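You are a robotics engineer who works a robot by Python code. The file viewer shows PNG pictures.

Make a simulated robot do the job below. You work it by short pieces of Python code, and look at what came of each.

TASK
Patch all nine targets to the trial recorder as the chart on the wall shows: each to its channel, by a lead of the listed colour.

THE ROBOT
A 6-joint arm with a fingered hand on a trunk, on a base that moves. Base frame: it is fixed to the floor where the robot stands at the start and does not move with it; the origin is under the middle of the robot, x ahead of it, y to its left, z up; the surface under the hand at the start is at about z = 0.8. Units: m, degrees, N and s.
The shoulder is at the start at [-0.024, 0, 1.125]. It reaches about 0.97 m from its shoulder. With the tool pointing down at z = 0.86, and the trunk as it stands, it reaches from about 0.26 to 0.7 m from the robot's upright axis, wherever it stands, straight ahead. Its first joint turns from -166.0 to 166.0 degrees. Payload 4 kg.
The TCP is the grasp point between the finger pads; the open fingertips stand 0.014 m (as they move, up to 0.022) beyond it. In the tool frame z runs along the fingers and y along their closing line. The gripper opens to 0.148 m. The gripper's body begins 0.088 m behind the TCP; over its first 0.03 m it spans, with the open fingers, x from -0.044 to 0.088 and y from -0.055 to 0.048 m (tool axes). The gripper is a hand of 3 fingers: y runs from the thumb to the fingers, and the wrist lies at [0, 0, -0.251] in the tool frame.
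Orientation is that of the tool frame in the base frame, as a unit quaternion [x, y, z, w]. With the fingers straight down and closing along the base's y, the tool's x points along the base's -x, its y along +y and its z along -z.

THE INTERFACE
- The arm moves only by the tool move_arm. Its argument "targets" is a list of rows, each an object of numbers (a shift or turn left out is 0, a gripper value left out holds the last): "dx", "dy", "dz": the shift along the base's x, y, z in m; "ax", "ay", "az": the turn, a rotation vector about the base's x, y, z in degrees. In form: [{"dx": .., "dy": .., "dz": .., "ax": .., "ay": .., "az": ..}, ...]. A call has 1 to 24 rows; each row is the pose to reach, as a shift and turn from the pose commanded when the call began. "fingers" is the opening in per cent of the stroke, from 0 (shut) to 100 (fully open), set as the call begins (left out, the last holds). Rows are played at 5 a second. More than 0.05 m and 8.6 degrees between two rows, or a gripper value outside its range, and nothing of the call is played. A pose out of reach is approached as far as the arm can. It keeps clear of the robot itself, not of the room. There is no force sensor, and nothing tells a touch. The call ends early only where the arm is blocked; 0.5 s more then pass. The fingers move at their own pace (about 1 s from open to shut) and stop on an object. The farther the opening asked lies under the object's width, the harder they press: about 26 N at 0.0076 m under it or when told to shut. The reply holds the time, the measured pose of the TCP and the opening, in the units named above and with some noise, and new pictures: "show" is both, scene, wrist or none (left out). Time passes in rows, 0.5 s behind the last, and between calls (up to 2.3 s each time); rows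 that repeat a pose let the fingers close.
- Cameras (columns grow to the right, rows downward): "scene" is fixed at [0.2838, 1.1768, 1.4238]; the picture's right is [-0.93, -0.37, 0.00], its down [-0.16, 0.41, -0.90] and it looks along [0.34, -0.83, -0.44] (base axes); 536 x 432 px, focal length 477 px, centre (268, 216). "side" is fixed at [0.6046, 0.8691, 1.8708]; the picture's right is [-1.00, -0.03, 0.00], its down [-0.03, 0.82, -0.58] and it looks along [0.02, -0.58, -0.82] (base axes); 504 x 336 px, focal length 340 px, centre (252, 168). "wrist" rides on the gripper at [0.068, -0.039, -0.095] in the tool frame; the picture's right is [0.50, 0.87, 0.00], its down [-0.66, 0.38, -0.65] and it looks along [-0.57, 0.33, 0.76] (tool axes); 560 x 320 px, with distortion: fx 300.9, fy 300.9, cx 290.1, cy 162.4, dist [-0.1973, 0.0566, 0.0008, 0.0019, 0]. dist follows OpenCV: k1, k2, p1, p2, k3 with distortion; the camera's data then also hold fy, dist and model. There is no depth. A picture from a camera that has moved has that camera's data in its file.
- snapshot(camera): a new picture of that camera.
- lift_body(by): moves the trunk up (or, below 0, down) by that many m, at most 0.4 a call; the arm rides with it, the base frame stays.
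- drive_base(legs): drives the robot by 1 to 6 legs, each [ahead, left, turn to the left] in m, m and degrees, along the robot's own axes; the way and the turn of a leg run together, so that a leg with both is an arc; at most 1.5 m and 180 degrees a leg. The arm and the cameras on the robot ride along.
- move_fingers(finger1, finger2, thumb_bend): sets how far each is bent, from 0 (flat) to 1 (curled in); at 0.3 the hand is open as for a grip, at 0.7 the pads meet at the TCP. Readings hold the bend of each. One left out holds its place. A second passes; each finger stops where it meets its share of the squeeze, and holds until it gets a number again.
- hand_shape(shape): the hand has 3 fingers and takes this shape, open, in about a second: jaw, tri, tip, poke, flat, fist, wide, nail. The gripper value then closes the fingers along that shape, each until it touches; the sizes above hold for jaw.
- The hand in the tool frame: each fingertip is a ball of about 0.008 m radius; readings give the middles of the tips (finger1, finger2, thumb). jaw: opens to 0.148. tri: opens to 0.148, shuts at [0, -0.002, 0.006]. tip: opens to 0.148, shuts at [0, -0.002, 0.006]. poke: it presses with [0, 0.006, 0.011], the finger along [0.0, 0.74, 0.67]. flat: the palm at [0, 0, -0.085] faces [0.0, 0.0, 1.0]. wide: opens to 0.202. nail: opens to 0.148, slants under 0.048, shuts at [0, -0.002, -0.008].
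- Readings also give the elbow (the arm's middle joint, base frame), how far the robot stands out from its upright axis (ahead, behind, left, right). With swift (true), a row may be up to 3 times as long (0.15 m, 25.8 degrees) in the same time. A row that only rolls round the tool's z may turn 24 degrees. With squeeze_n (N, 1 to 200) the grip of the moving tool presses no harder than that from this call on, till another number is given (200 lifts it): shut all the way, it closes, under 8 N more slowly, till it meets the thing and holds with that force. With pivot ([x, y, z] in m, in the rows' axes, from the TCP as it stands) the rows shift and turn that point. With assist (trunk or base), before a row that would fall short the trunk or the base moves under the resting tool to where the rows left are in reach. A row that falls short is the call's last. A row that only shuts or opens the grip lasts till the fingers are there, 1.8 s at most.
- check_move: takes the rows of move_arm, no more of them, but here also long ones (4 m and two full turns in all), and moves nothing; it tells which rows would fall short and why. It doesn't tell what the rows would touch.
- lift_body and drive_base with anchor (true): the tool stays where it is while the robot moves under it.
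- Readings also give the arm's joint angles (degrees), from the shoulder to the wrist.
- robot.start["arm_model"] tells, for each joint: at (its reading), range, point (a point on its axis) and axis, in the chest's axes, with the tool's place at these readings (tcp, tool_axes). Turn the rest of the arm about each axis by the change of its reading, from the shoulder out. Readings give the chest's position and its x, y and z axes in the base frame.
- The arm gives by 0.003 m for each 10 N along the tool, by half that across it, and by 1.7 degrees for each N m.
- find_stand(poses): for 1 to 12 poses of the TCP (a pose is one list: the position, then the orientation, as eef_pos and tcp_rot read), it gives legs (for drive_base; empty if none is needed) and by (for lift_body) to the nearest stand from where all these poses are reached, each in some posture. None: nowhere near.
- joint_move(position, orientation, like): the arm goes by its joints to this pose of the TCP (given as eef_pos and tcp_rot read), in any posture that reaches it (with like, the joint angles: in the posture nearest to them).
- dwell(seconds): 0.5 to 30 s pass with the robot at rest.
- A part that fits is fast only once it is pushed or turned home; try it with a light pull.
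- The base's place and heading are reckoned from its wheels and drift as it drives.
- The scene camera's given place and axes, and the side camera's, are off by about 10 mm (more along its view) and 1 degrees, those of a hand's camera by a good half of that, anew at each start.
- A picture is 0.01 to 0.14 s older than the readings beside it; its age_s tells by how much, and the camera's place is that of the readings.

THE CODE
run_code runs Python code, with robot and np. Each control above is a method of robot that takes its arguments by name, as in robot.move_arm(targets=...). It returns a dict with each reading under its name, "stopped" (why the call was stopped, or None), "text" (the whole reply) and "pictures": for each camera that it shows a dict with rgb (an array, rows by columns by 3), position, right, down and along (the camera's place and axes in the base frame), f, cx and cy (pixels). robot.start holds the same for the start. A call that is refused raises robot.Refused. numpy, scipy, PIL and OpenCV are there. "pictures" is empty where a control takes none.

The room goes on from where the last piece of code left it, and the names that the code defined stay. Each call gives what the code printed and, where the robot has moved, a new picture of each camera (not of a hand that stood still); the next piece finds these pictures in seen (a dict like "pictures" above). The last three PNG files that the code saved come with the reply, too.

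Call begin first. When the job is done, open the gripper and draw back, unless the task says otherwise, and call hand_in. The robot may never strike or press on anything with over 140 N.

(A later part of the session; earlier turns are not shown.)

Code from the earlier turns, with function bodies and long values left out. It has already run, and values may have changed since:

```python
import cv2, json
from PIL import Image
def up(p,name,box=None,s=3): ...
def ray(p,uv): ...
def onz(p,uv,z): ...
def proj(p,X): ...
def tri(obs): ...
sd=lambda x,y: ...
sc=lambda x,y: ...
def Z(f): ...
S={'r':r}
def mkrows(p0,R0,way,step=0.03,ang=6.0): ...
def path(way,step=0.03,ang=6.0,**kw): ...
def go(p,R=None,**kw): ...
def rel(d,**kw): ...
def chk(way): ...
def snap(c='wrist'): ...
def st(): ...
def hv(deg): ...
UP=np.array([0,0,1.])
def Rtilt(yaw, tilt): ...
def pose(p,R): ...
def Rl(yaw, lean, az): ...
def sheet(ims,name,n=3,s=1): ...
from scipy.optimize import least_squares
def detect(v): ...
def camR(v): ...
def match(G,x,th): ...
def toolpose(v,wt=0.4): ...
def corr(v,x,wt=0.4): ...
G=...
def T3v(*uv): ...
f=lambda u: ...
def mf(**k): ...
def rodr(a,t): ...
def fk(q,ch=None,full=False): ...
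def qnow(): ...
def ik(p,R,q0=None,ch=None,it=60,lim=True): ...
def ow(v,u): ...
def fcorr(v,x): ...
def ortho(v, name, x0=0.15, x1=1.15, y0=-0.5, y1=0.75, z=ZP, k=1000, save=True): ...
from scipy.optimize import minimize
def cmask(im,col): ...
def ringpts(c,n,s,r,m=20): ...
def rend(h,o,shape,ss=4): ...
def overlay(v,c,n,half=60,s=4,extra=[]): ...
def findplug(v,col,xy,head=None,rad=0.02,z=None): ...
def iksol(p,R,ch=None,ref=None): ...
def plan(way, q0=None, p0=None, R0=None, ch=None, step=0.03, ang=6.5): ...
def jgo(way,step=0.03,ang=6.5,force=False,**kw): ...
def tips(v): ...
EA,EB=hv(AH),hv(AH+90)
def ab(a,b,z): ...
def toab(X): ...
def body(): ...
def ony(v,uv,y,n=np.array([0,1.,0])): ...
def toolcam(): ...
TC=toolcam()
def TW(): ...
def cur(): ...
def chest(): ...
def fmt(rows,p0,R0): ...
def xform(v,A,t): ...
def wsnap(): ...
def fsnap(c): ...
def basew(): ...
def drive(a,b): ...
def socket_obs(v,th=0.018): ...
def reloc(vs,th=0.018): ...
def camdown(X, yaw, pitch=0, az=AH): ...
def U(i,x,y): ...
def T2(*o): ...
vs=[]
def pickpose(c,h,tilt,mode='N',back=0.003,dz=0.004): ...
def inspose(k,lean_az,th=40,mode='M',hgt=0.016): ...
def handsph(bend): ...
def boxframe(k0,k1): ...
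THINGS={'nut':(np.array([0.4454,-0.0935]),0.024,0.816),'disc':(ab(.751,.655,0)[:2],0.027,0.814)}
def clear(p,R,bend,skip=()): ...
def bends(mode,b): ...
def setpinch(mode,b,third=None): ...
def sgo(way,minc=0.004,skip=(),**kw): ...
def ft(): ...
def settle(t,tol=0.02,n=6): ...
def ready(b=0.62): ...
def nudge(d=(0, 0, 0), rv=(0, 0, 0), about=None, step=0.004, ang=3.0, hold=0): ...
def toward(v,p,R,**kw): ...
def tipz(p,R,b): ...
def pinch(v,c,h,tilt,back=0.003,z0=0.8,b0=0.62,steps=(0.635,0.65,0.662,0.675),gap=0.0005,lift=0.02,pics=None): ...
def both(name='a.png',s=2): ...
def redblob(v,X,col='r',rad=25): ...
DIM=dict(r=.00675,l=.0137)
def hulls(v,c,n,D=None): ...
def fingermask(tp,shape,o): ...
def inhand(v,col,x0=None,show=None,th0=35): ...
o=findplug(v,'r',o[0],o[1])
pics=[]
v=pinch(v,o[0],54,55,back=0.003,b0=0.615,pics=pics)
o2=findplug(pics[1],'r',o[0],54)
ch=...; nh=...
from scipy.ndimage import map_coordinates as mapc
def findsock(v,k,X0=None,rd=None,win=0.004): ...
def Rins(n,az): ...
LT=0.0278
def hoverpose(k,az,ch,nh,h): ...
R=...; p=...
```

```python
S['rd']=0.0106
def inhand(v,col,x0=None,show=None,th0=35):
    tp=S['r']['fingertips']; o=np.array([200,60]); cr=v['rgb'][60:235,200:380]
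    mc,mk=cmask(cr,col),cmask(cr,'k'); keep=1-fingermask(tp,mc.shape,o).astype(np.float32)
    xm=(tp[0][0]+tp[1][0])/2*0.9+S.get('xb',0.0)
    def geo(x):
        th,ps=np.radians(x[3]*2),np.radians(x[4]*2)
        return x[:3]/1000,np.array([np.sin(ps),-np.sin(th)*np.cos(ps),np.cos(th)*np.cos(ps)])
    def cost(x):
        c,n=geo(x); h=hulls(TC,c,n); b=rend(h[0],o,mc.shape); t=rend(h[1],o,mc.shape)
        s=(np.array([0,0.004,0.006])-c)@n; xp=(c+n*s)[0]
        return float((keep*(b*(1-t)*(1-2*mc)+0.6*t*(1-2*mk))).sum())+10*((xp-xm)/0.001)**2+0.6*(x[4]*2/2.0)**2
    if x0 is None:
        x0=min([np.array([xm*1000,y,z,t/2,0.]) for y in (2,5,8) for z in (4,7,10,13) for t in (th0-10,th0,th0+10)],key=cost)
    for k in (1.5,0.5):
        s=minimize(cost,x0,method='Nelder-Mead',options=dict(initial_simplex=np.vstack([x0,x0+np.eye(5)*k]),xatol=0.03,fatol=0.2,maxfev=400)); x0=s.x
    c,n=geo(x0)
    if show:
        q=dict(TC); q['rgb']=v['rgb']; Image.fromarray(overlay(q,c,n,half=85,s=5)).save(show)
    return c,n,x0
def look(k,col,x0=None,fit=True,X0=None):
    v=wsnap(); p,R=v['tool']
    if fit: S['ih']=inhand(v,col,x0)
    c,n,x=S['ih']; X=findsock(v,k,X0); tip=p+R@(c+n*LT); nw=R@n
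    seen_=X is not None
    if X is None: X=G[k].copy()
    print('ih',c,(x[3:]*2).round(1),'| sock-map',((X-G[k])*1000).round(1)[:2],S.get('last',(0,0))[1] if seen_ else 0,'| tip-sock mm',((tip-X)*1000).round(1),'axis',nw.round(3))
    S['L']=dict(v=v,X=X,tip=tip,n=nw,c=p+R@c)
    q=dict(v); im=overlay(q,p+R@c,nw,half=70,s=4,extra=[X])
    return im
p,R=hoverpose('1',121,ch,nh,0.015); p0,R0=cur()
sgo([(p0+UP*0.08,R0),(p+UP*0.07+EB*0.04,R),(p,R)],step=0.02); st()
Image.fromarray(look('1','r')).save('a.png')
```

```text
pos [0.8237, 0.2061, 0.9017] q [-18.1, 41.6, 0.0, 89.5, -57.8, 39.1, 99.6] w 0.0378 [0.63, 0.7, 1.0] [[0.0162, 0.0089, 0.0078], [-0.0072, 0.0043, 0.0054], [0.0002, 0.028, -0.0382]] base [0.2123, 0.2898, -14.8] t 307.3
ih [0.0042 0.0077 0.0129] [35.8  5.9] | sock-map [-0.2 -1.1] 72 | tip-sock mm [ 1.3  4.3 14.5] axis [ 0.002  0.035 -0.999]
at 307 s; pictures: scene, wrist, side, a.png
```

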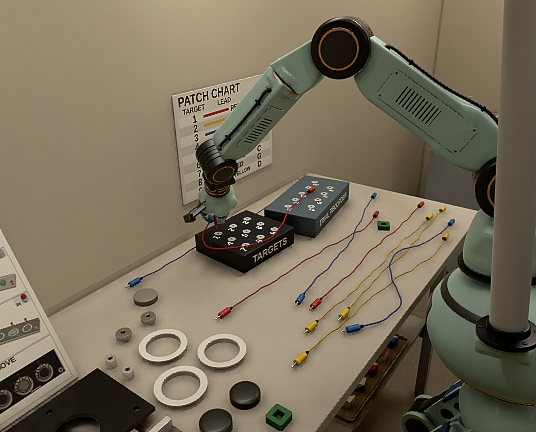

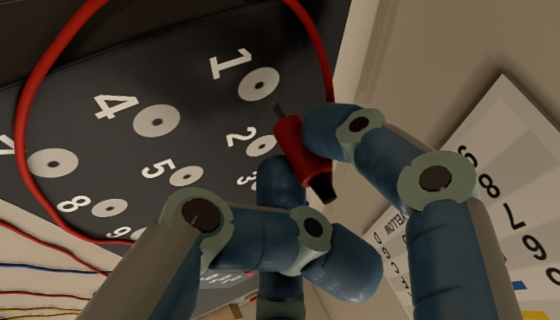

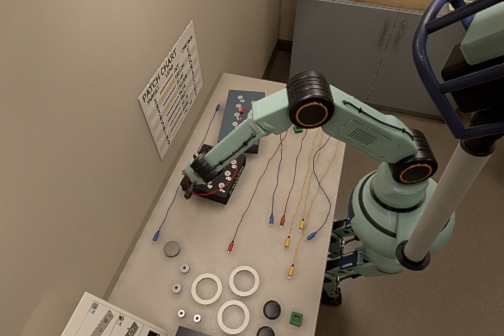

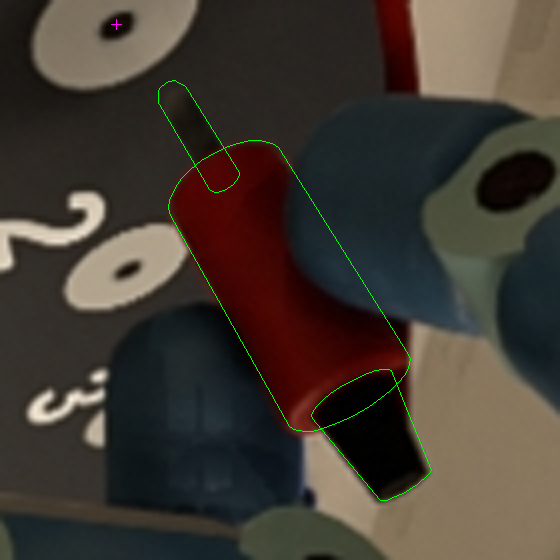

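```python
def align(h,rot=True,off=(0,0,0)):
    L=S['L']; rv=np.degrees(np.cross(L['n'],-UP)) if rot else np.zeros(3)
    p,_=L['v']['tool']; about=cur()[0]+(L['tip']-p)
    nudge(L['X']+UP*h+np.array(off)-L['tip'],rv,about)
align(0.007); i1=look('1','r',S['ih'][2])
align(0.0025,False); i2=look('1','r',S['ih'][2])
up(np.hstack([i1,i2]),'a.png',s=1.4)
```

```text
ih [0.004  0.008  0.0132] [36.   6.8] | sock-map [ 0.4 -1.1] 66 | tip-sock mm [-0.2 -0.5  7.1] axis [ 0.007  0.016 -1.   ]
ih [0.0039 0.0081 0.0133] [35.8  6.9] | sock-map [-0.3 -1.3] 62 | tip-sock mm [-0.3 -0.   3.4] axis [ 0.012  0.013 -1.   ]
at 311 s; pictures: scene, wrist, side, a.png
```

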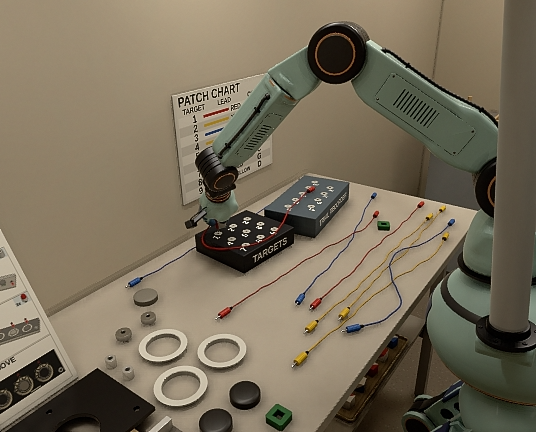

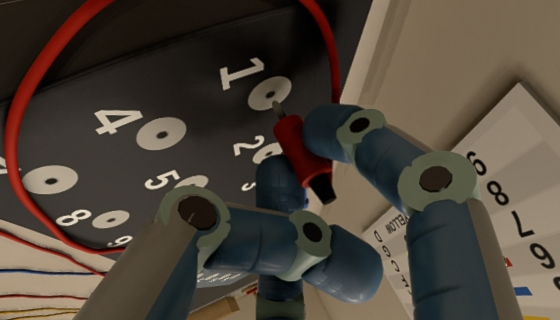

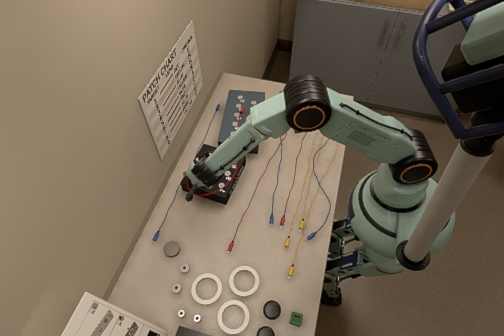

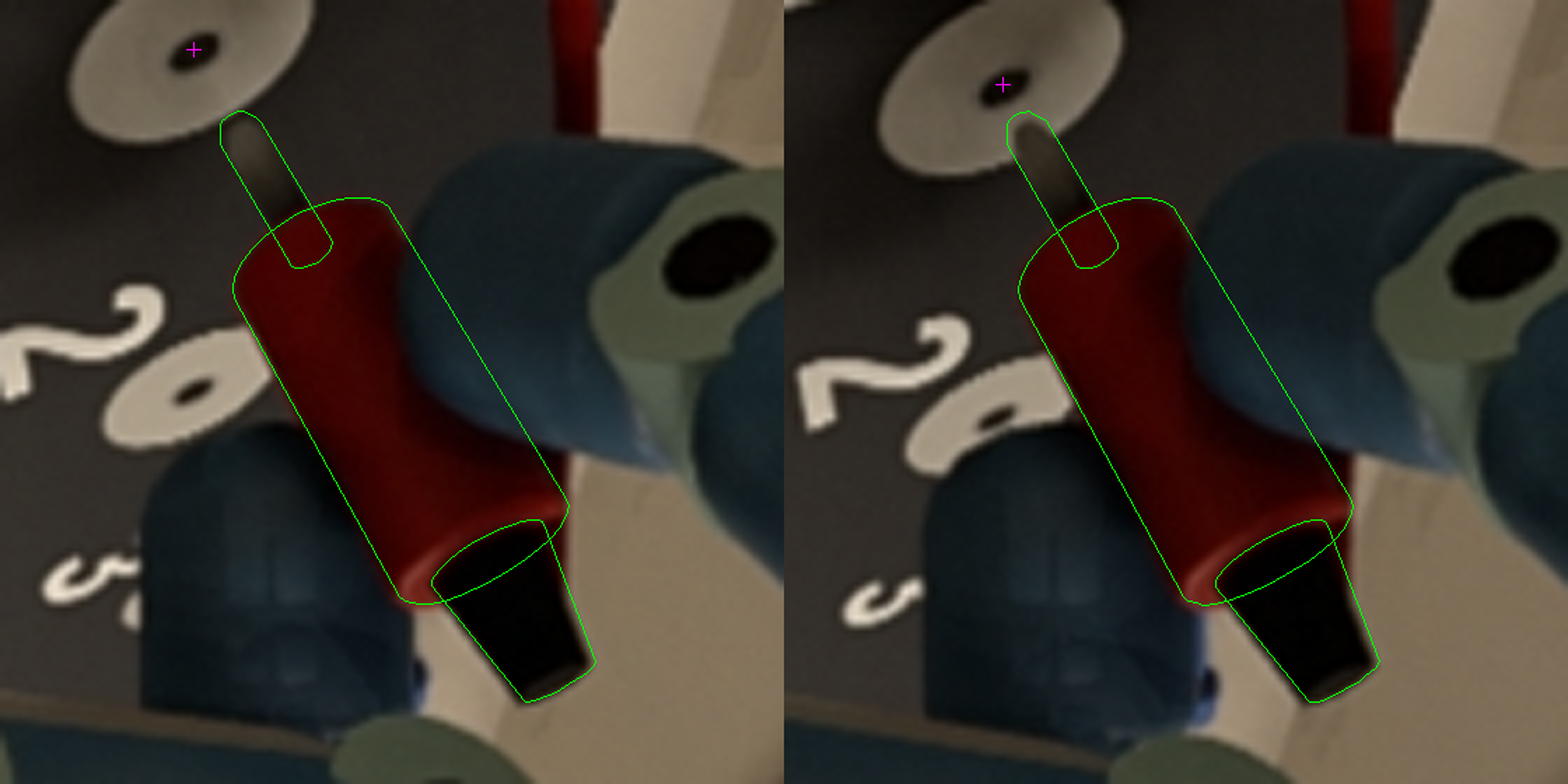

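```python
ims=[]
align(0.0,False); ims.append(look('1','r',S['ih'][2]))
for i in range(2):
    nudge([0,0,-0.003],step=0.002); ims.append(look('1','r',S['ih'][2])); ft()
sheet(ims,'a.png',3)
```

```text
ih [0.0035 0.0085 0.0134] [36.6  6.9] | sock-map [ 0.2 -0.7] 62 | tip-sock mm [-0.2 -1.1  0. ] axis [ 0.004  0.024 -1.   ]
ih [0.0038 0.0088 0.0125] [36.6  7.8] | sock-map [-0.4 -0.9] 61 | tip-sock mm [-0.1  0.   0.1] axis [ 0.017  0.034 -0.999]
[0.63, 0.7, 1.0] [[0.0162, 0.011, 0.008], [-0.0074, 0.0037, 0.0048], [0.0002, 0.028, -0.0382]]
ih [0.0042 0.0113 0.0106] [36.2 10.1] | sock-map [0.5 0.4] 65 | tip-sock mm [ 2.1 -0.9 -0.2] axis [ 0.055  0.052 -0.997]
[0.63, 0.7, 1.0] [[0.015, 0.0124, 0.0084], [-0.0065, 0.0037, 0.0059], [0.0002, 0.028, -0.0382]]
at 313 s; pictures: scene, wrist, side, a.png
```

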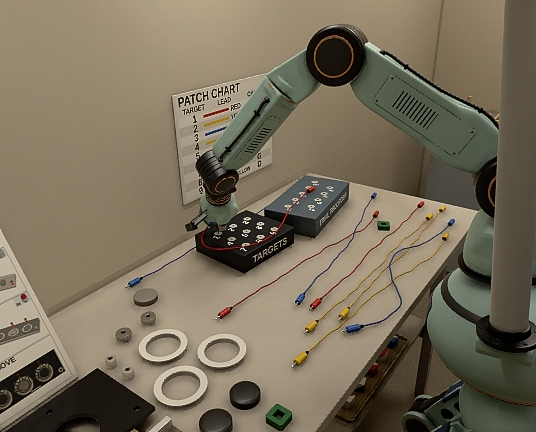

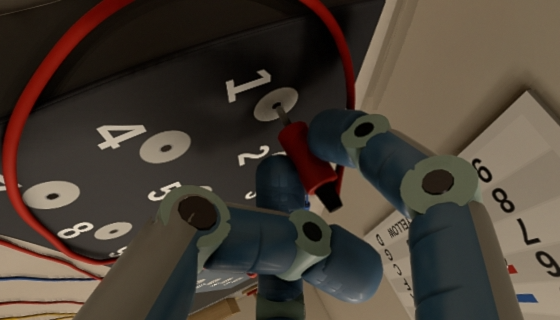

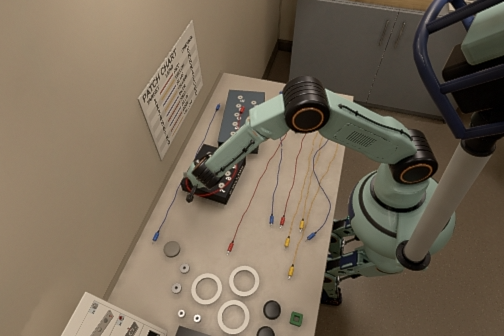

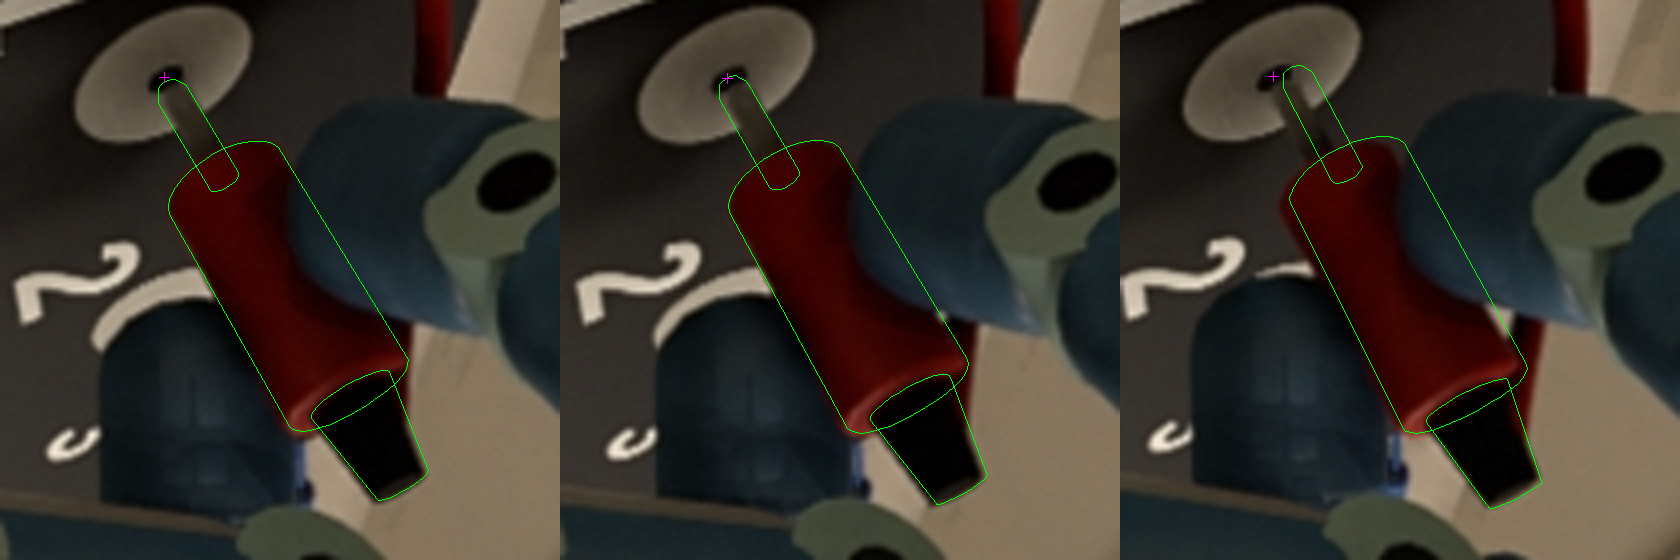

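```python
v1=S['L']['v']; X1=S['L']['X']
nudge([0,0,0.004],step=0.002); v2=wsnap(); X2=findsock(v2,'1'); ft()
nudge([0,0,0.004],step=0.002); v3=wsnap(); X3=findsock(v3,'1'); ft()
def zoom(v,X,half=22,s=12,g=1.8):
    u=proj(v,X)[0]; ui=np.round(u).astype(int); im=v['rgb'][ui[1]-half+6:ui[1]+half+6,ui[0]-half+4:ui[0]+half+4]
    im=cv2.resize(np.clip(im*g,0,255).astype(np.uint8),None,fx=s,fy=s,interpolation=cv2.INTER_CUBIC); o=ui-half+[4,6]
    f=lambda Y:np.round((proj(v,Y)-o+0.5)*s-0.5).astype(np.int32)
    cv2.drawMarker(im,tuple(f(X)[0].tolist()),(255,0,255),0,10,1)
    for hgt in (0.002,0.004,0.006,0.008): cv2.circle(im,tuple(f(X+UP*hgt)[0].tolist()),2,(0,255,255),-1)
    cv2.polylines(im,[f(ringpts(X,UP,0,0.0106,40))],True,(0,255,0),1)
    return im
sheet([zoom(v1,X1),zoom(v2,X2),zoom(v3,X3)],'a.png',3)
print(v1['position']-X1,[v['tool'][0][2] for v in (v1,v2,v3)])
```

```text
[0.63, 0.7, 1.0] [[0.0147, 0.0109, 0.0077], [-0.006, 0.0024, 0.0048], [0.0002, 0.028, -0.0382]]
[0.63, 0.7, 1.0] [[0.0147, 0.0109, 0.0077], [-0.006, 0.0024, 0.0048], [0.0008, 0.0284, -0.0398]]
[-0.0015  0.1112  0.0706] [np.float64(0.8833872759240221), np.float64(0.8867204170536586), np.float64(0.8890238974251631)]
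at 314 s; pictures: scene, wrist, side, a.png
```

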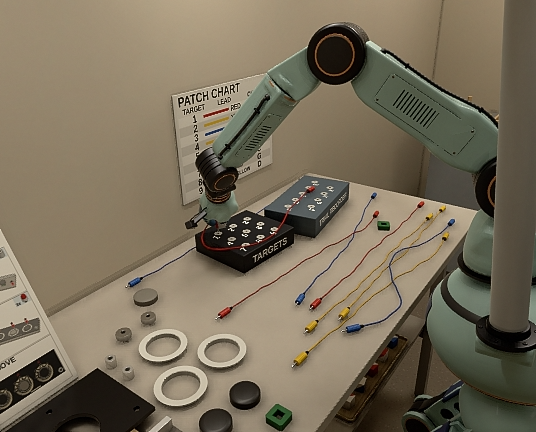

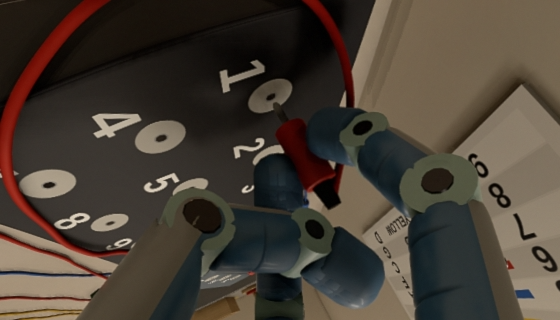

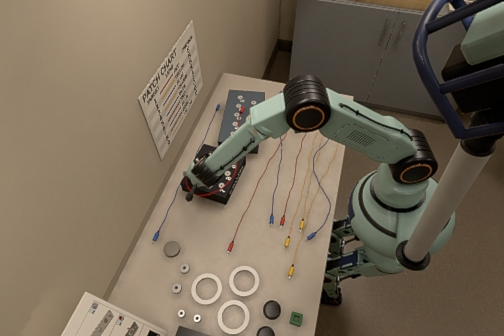

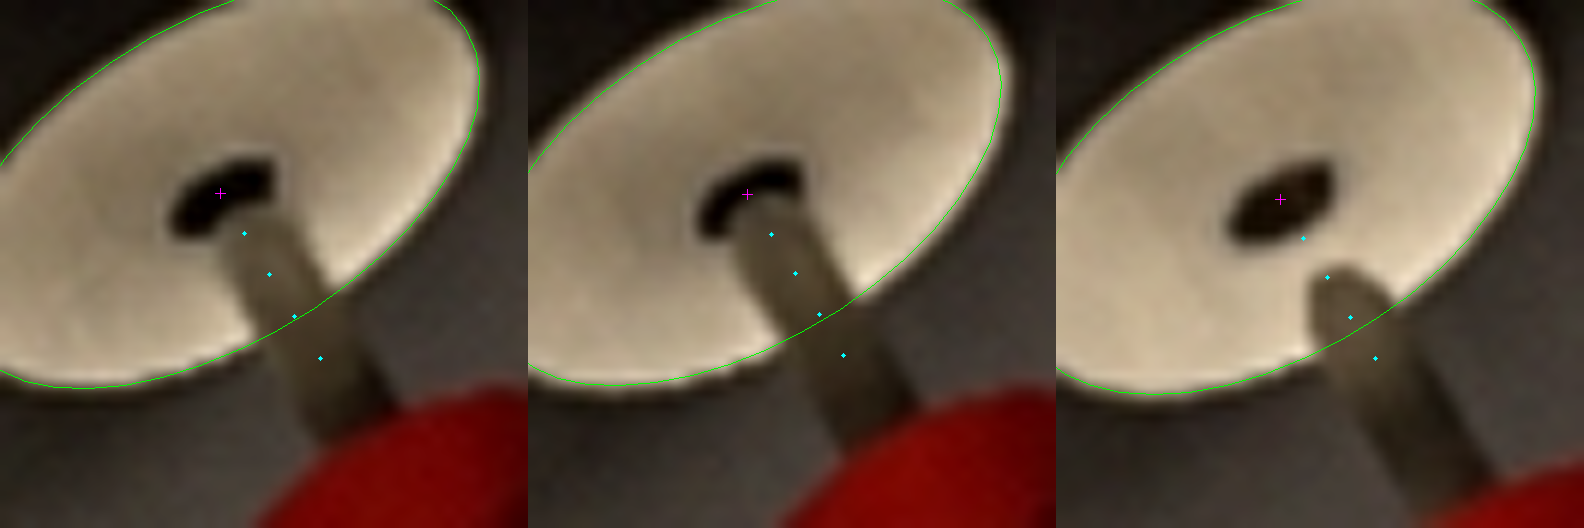

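```python
nudge([-0.0003,0.0013,0]); ims=[]
for i in range(6):
    nudge([0,0,-0.001]); v=wsnap(); X=findsock(v,'1'); ims.append(zoom(v,X)); print(v['tool'][0]-X,S['r']['fingertips'][:2])
sheet(ims,'a.png',3)
```

```text
[-0.0124  0.0096  0.0349] [[0.0147, 0.0109, 0.0077], [-0.006, 0.0024, 0.0048]]
[-0.0122  0.0103  0.0345] [[0.0147, 0.0109, 0.0077], [-0.006, 0.0024, 0.0048]]
[-0.0121  0.0096  0.033 ] [[0.0147, 0.0109, 0.0077], [-0.006, 0.0024, 0.0048]]
[-0.0118  0.0107  0.0327] [[0.0147, 0.0109, 0.0077], [-0.006, 0.0024, 0.0048]]
[-0.012   0.01    0.0312] [[0.0147, 0.0109, 0.0077], [-0.006, 0.0024, 0.0048]]
[-0.0118  0.0089  0.0297] [[0.0147, 0.0109, 0.0077], [-0.006, 0.0024, 0.0048]]
at 318 s; pictures: scene, wrist, side, a.png
```

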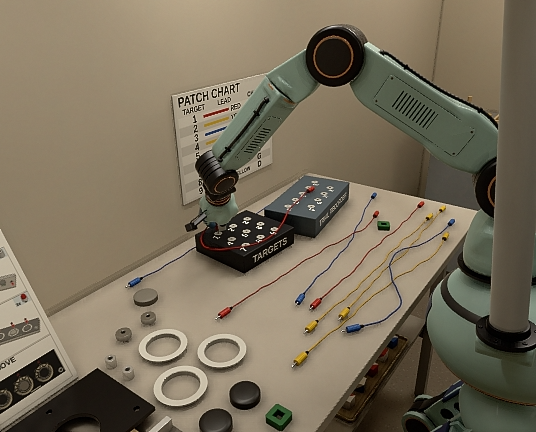

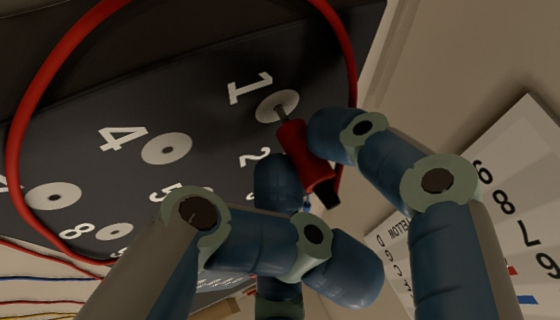

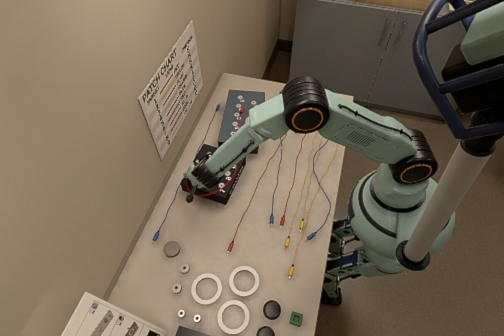

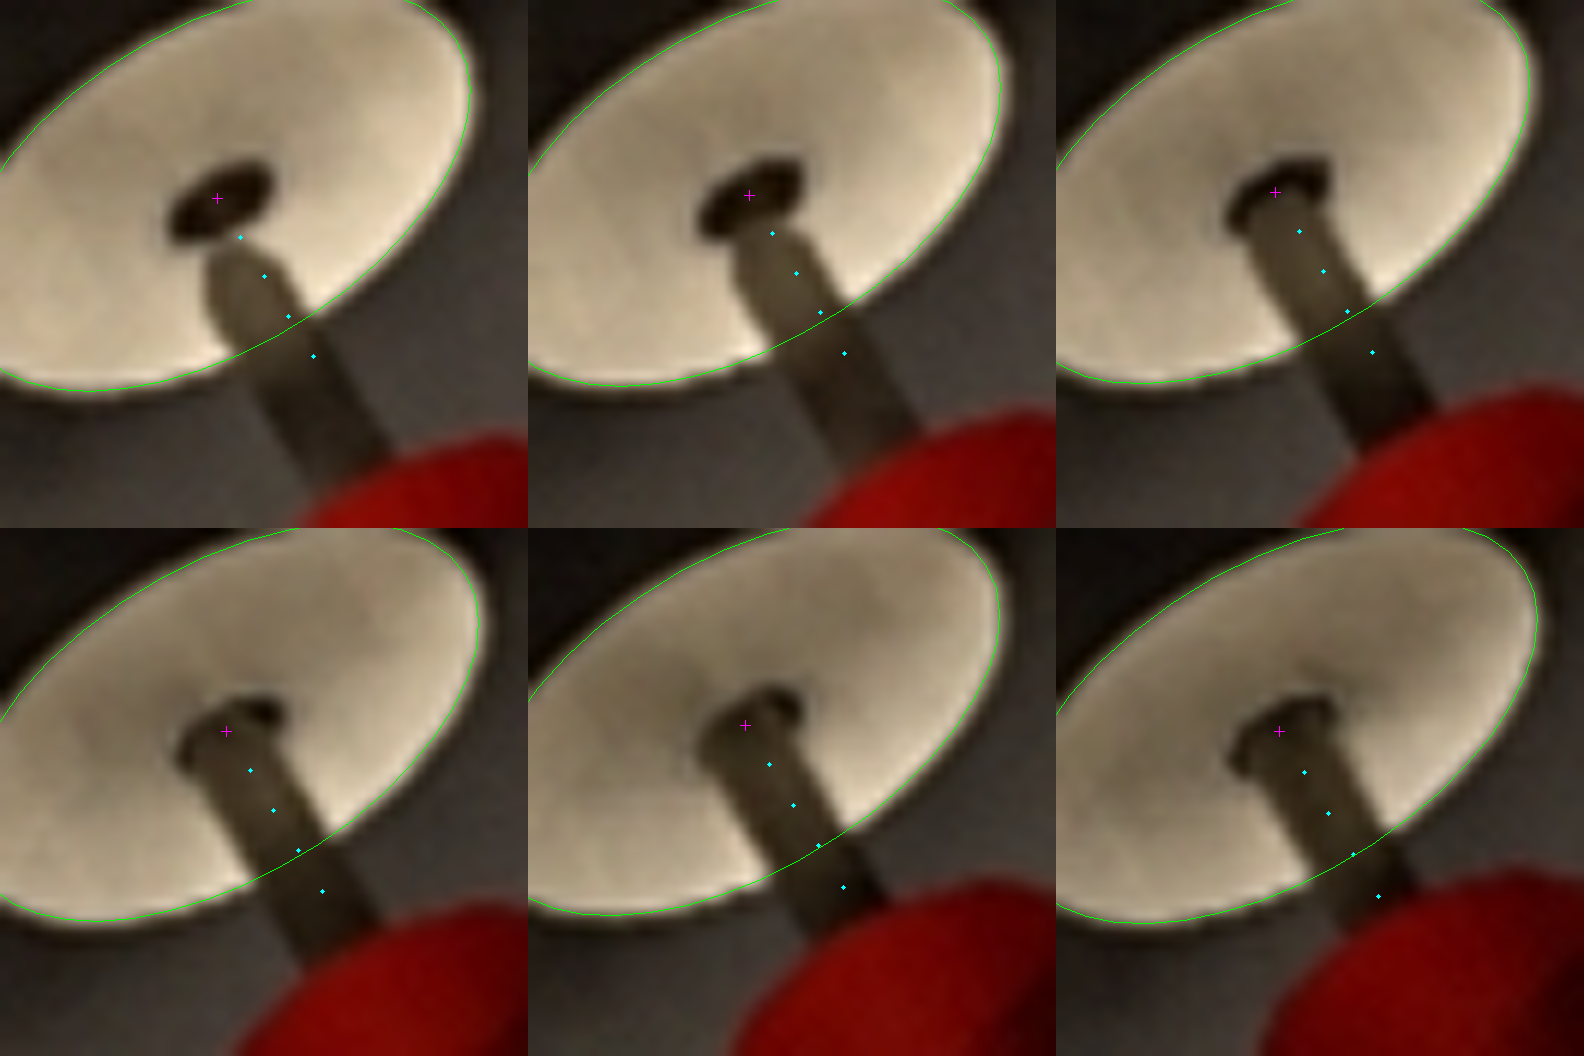

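```python
def cmask(im,col):
    f=im.astype(np.float32)+2; r,g,b=f[...,0],f[...,1],f[...,2]
    if col=='r': return np.clip((r/g-1.55)/0.6,0,1)*np.clip((r-g-8)/10,0,1)
    if col=='y': return np.clip((g/b-1.7)/0.7,0,1)*(r/g<1.75)*np.clip((g-b-8)/10,0,1)
    if col=='b': return np.clip((b/r-1.3)/0.6,0,1)*np.clip((b/g-1.25)/0.12,0,1)*np.clip((b-g-4)/8,0,1)
    if col=='k':
        mx=np.max(f,2); th=min(75,max(22,0.45*np.percentile(mx,50))); return np.clip((th*1.2-mx)/(th*0.4),0,1)
S['xb']=-0.0008
ims=[look('1','r')]
for i in range(3):
    nudge([0,0,-0.002],step=0.001); ims.append(look('1','r',S['ih'][2])); ft()
sheet(ims,'a.png',2)
```

```text
ih [0.0038 0.0097 0.0114] [42.9 12.3] | sock-map [ 1.1 -0.1] 63 | tip-sock mm [ 0.1  4.1 -1.7] axis [ 0.015  0.167 -0.986]
ih [0.0037 0.0099 0.0115] [43.2 12.2] | sock-map [-0.   0.4] 62 | tip-sock mm [-0.1  4.2 -2.2] axis [ 0.011  0.17  -0.985]
[0.63, 0.7, 1.0] [[0.015, 0.0122, 0.0081], [-0.006, 0.0024, 0.0048], [0.0008, 0.0284, -0.0398]]
ih [0.0035 0.0104 0.0111] [42.6 12.9] | sock-map [ 0.3 -0.2] 59 | tip-sock mm [-0.   3.5 -3.9] axis [ 0.028  0.169 -0.985]
[0.63, 0.7, 1.0] [[0.015, 0.0122, 0.0081], [-0.006, 0.0024, 0.0048], [0.0008, 0.0284, -0.0398]]
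ih [0.0029 0.0108 0.0115] [42.4 12.5] | sock-map [ 0.5 -0.7] 23 | tip-sock mm [-0.1  3.6 -6.3] axis [ 0.022  0.161 -0.987]
[0.63, 0.7, 1.0] [[0.015, 0.0122, 0.0081], [-0.006, 0.0024, 0.0048], [0.0008, 0.0284, -0.0398]]
at 320 s; pictures: scene, wrist, side, a.png
```

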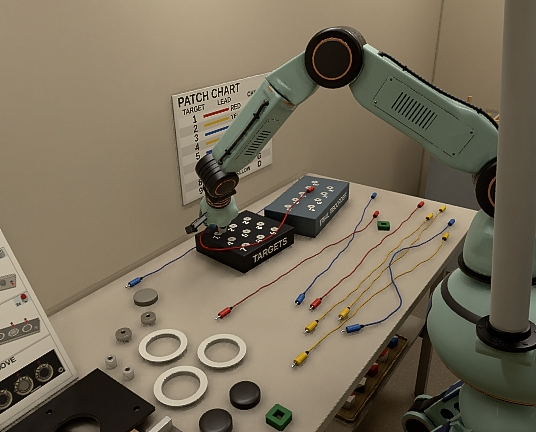

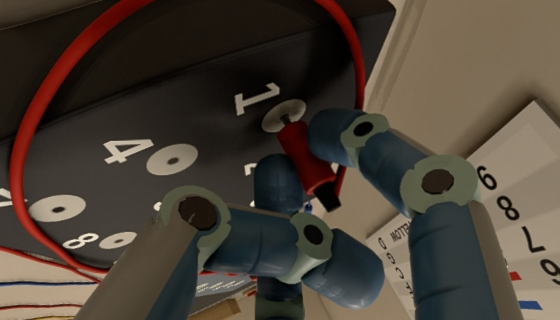

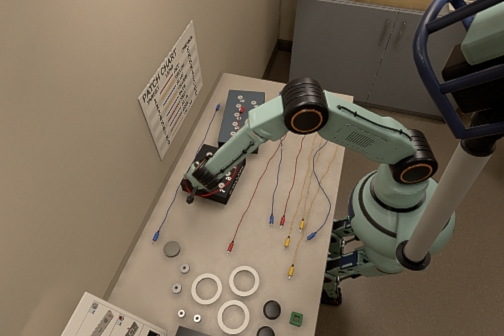

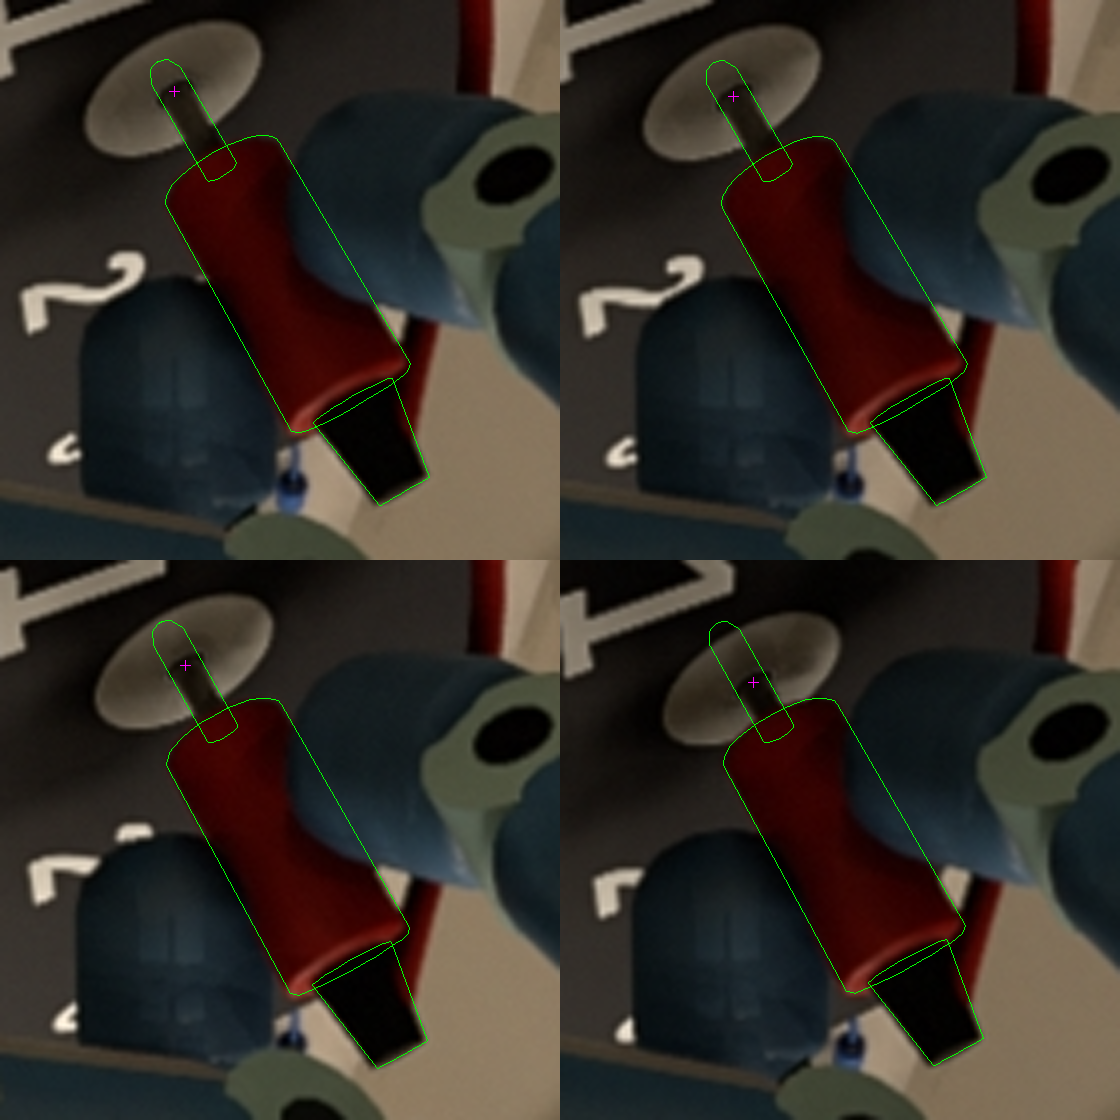

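```python
XS=S['L']['X'].copy()
def crop(v,g=1.8,s=4): return cv2.resize(np.clip(v['rgb'][80:220,235:375]*g,0,255).astype(np.uint8),None,fx=s,fy=s,interpolation=cv2.INTER_CUBIC)
ims=[]
for i in range(6):
    nudge([0,0,-0.002],step=0.001); v=wsnap(); ims.append(crop(v)); print((v['tool'][0]-G['1'])*1000,S['r']['fingertips'][:2])
sheet(ims,'a.png',3)
```

```text
[-11.198    9.9653  23.9574] [[0.015, 0.0122, 0.0081], [-0.006, 0.0024, 0.0048]]
[-11.8613   9.5824  22.8163] [[0.015, 0.0122, 0.0081], [-0.006, 0.0024, 0.0048]]
[-11.0864   9.6655  20.5033] [[0.0149, 0.0127, 0.0081], [-0.006, 0.0024, 0.0048]]
[-12.2061   9.2883  19.6254] [[0.0153, 0.0115, 0.0074], [-0.006, 0.0024, 0.0048]]
[-11.7769   9.5724  16.5061] [[0.0148, 0.013, 0.0078], [-0.0078, 0.0033, 0.0049]]
[-11.404    9.4667  15.7578] [[0.0148, 0.013, 0.0078], [-0.0078, 0.0033, 0.0049]]
at 324 s; pictures: scene, wrist, side, a.png
```

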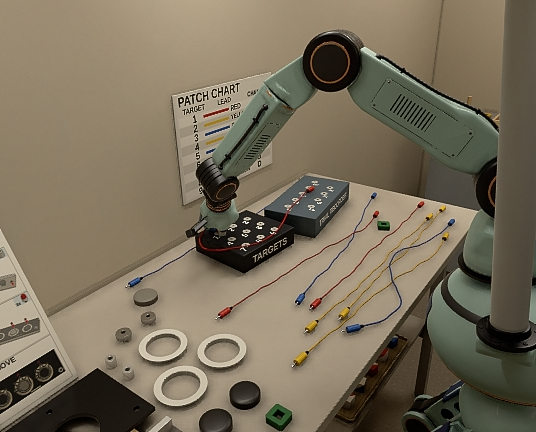

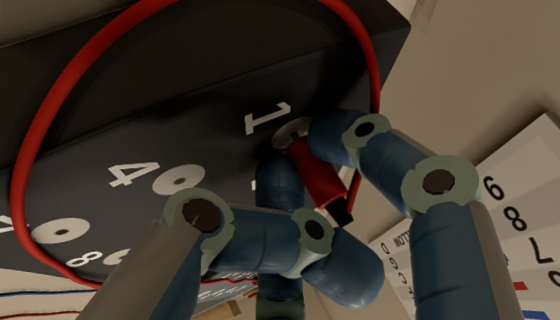

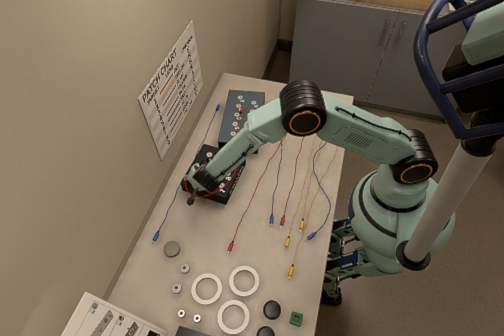

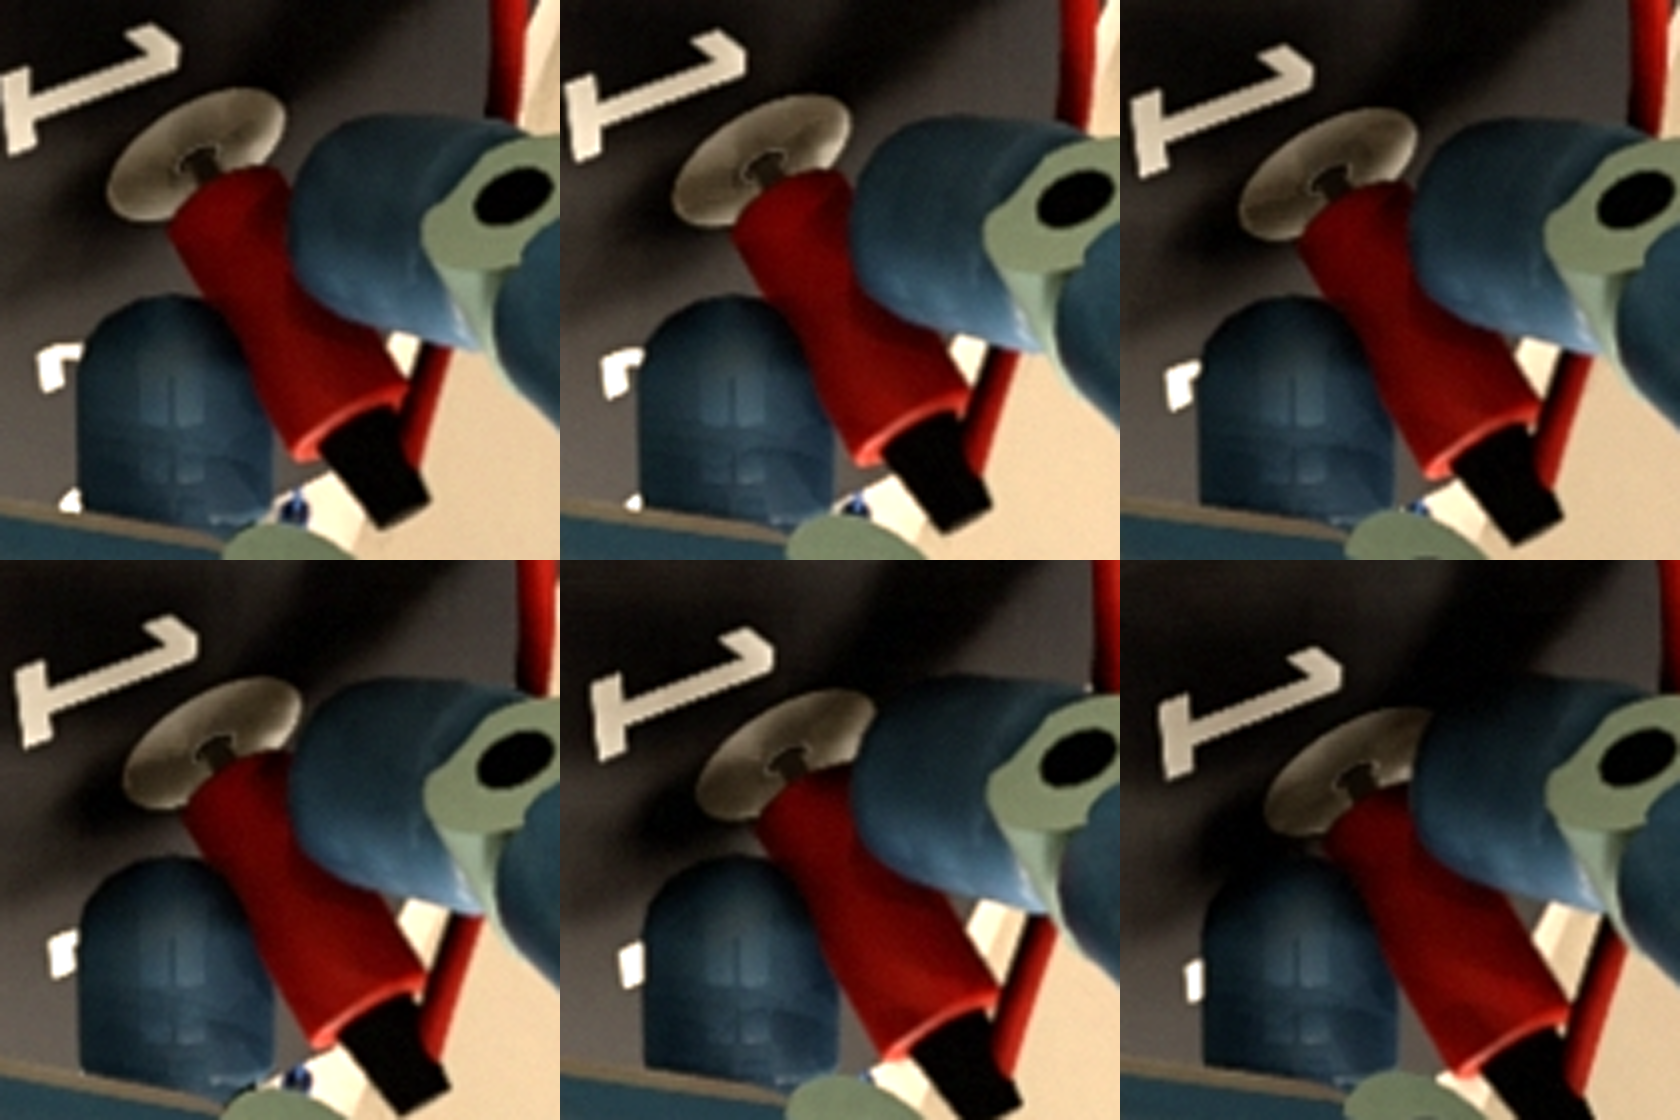

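```python
mf(finger1=0.615,finger2=0.615); ft(); v1=wsnap()
nudge([0,0,0.022],step=0.004); v2=wsnap()
def standfit(v,k,col,X=None,show=True):
    X=findsock(v,k) if X is None else X
    if X is None: X=G[k].copy()
    u=proj(v,X+UP*0.02)[0].astype(int); H=int(0.04*301/np.linalg.norm(v['position']-X)); o=np.maximum(u-H,0); cr=v['rgb'][o[1]:u[1]+H,o[0]:u[0]+H]
    mc,mk=cmask(cr,col),cmask(cr,'k')
    gs=np.arange(-0.002,0.014,0.00025); cs=[]
    for g in gs:
        h=hulls(v,X+UP*(DIM['l']+g),-UP); b=rend(h[0],o,mc.shape); t=rend(h[1],o,mc.shape)
        cs.append(float((b*(1-t)*(1-2*mc)+t*(mc*2-0.3*mk)*b).sum()))
    g=gs[int(np.argmin(cs))]; q=dict(v); q['rgb']=np.clip(v['rgb']*1.6,0,255).astype(np.uint8)
    return g,X,overlay(q,X+UP*(DIM['l']+g),-UP,half=75,s=4,extra=[X])
g1,X,i1=standfit(v1,'1','r'); g2,X,i2=standfit(v2,'1','r'); print(g1,g2,X-G['1'])
up(np.hstack([i1,i2]),'a.png',s=1.3)
```

```text
[0.61, 0.61, 0.99] [[0.0208, 0.0124, 0.0065], [-0.0221, 0.0115, 0.0051], [0.0001, 0.0283, -0.0383]]
0.006750000000000001 0.007000000000000001 [ 0.0001 -0.0007  0.    ]
at 327 s; pictures: scene, wrist, side, a.png
```

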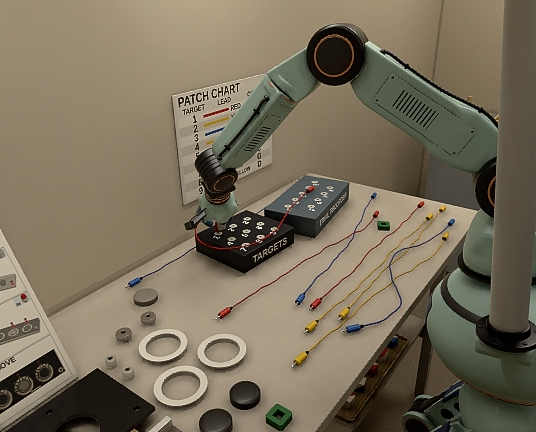

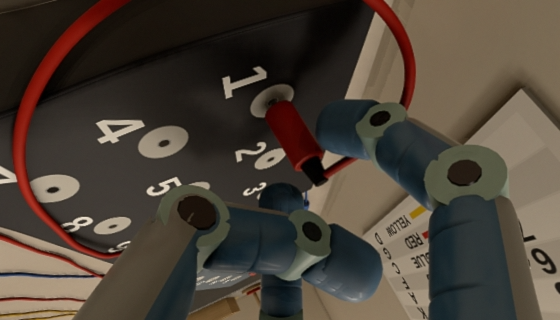

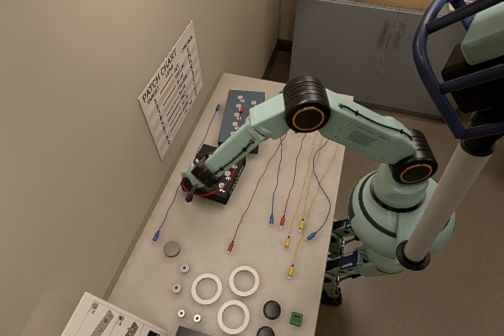

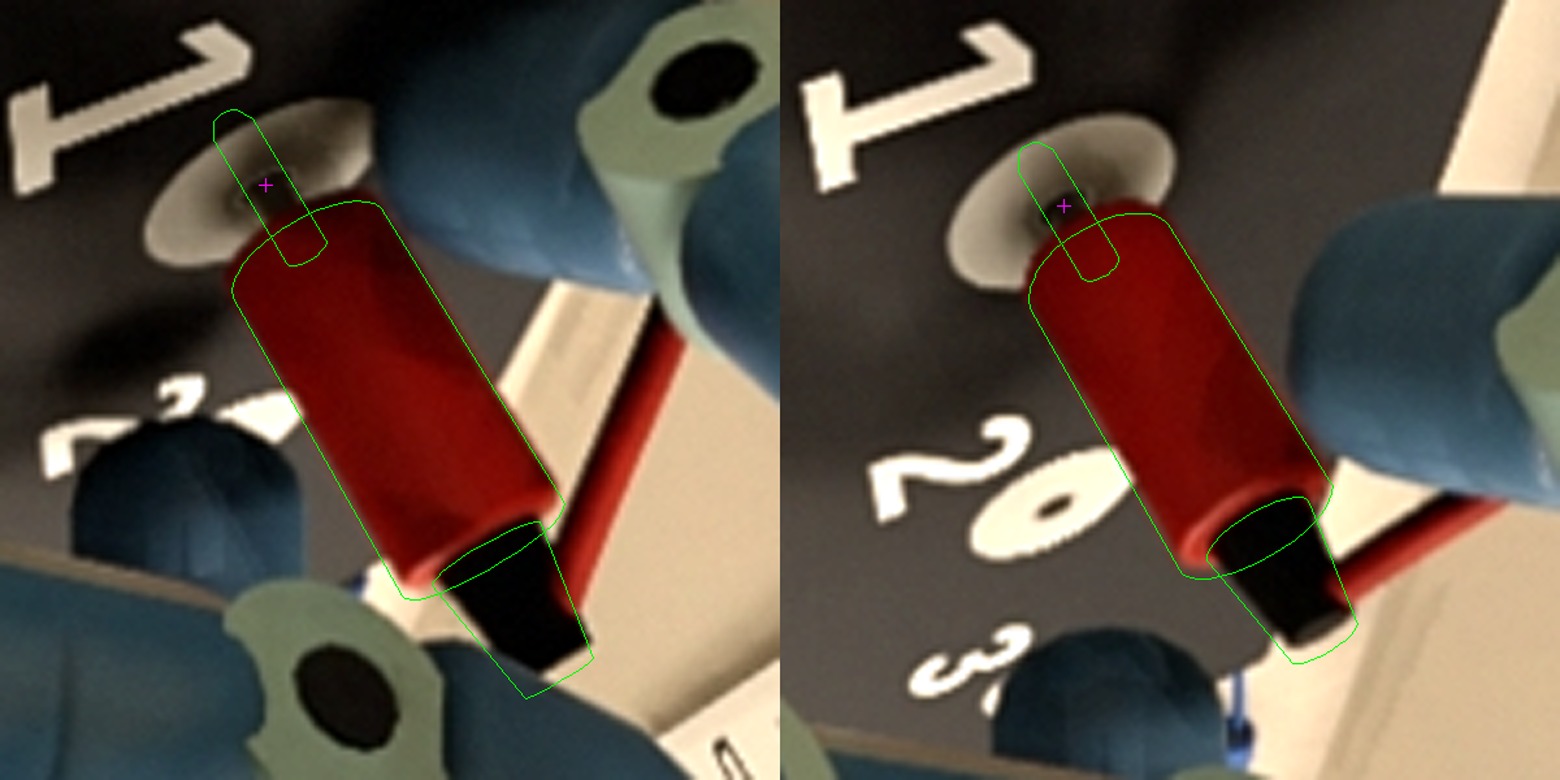

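```python
p,R=v2['tool']; PB=np.array([0,0.0055,0.006])
nudge(X+UP*(0.006+0.027+0.0075)-(p+R@PB))
for b in (0.64,0.66,0.68,0.70): mf(finger1=b,finger2=b)
ft(); ims=[]
v=wsnap(); ims.append(crop(v))
for i in range(5):
    nudge([0,0,-0.003],step=0.0015); v=wsnap(); ims.append(crop(v)); print(((v['tool'][0]+v['tool'][1]@PB-X)*1000).round(1),S['r']['fingertips'][:2])
sheet(ims,'a.png',3)
```

```text
[0.68, 0.68, 1.0] [[0.0099, 0.0039, 0.0078], [-0.0091, 0.0037, 0.0081], [-0.0002, 0.0266, -0.0414]]
[-0.2  0.3 40.1] [[0.0095, 0.0072, 0.007], [-0.0095, 0.0063, 0.007]]
[-0.2  0.2 39.5] [[0.0092, 0.0046, 0.0077], [-0.009, 0.0042, 0.0076]]
[ 0.2  0.4 37.6] [[0.0087, 0.0032, 0.0071], [-0.0088, 0.0033, 0.0064]]
[-0.5  1.7 33.3] [[0.0076, 0.0089, 0.0068], [-0.0115, 0.008, 0.0062]]
[-0.7  1.3 33.7] [[0.0087, 0.008, 0.0062], [-0.0101, 0.007, 0.0088]]
at 336 s; pictures: scene, wrist, side, a.png
```

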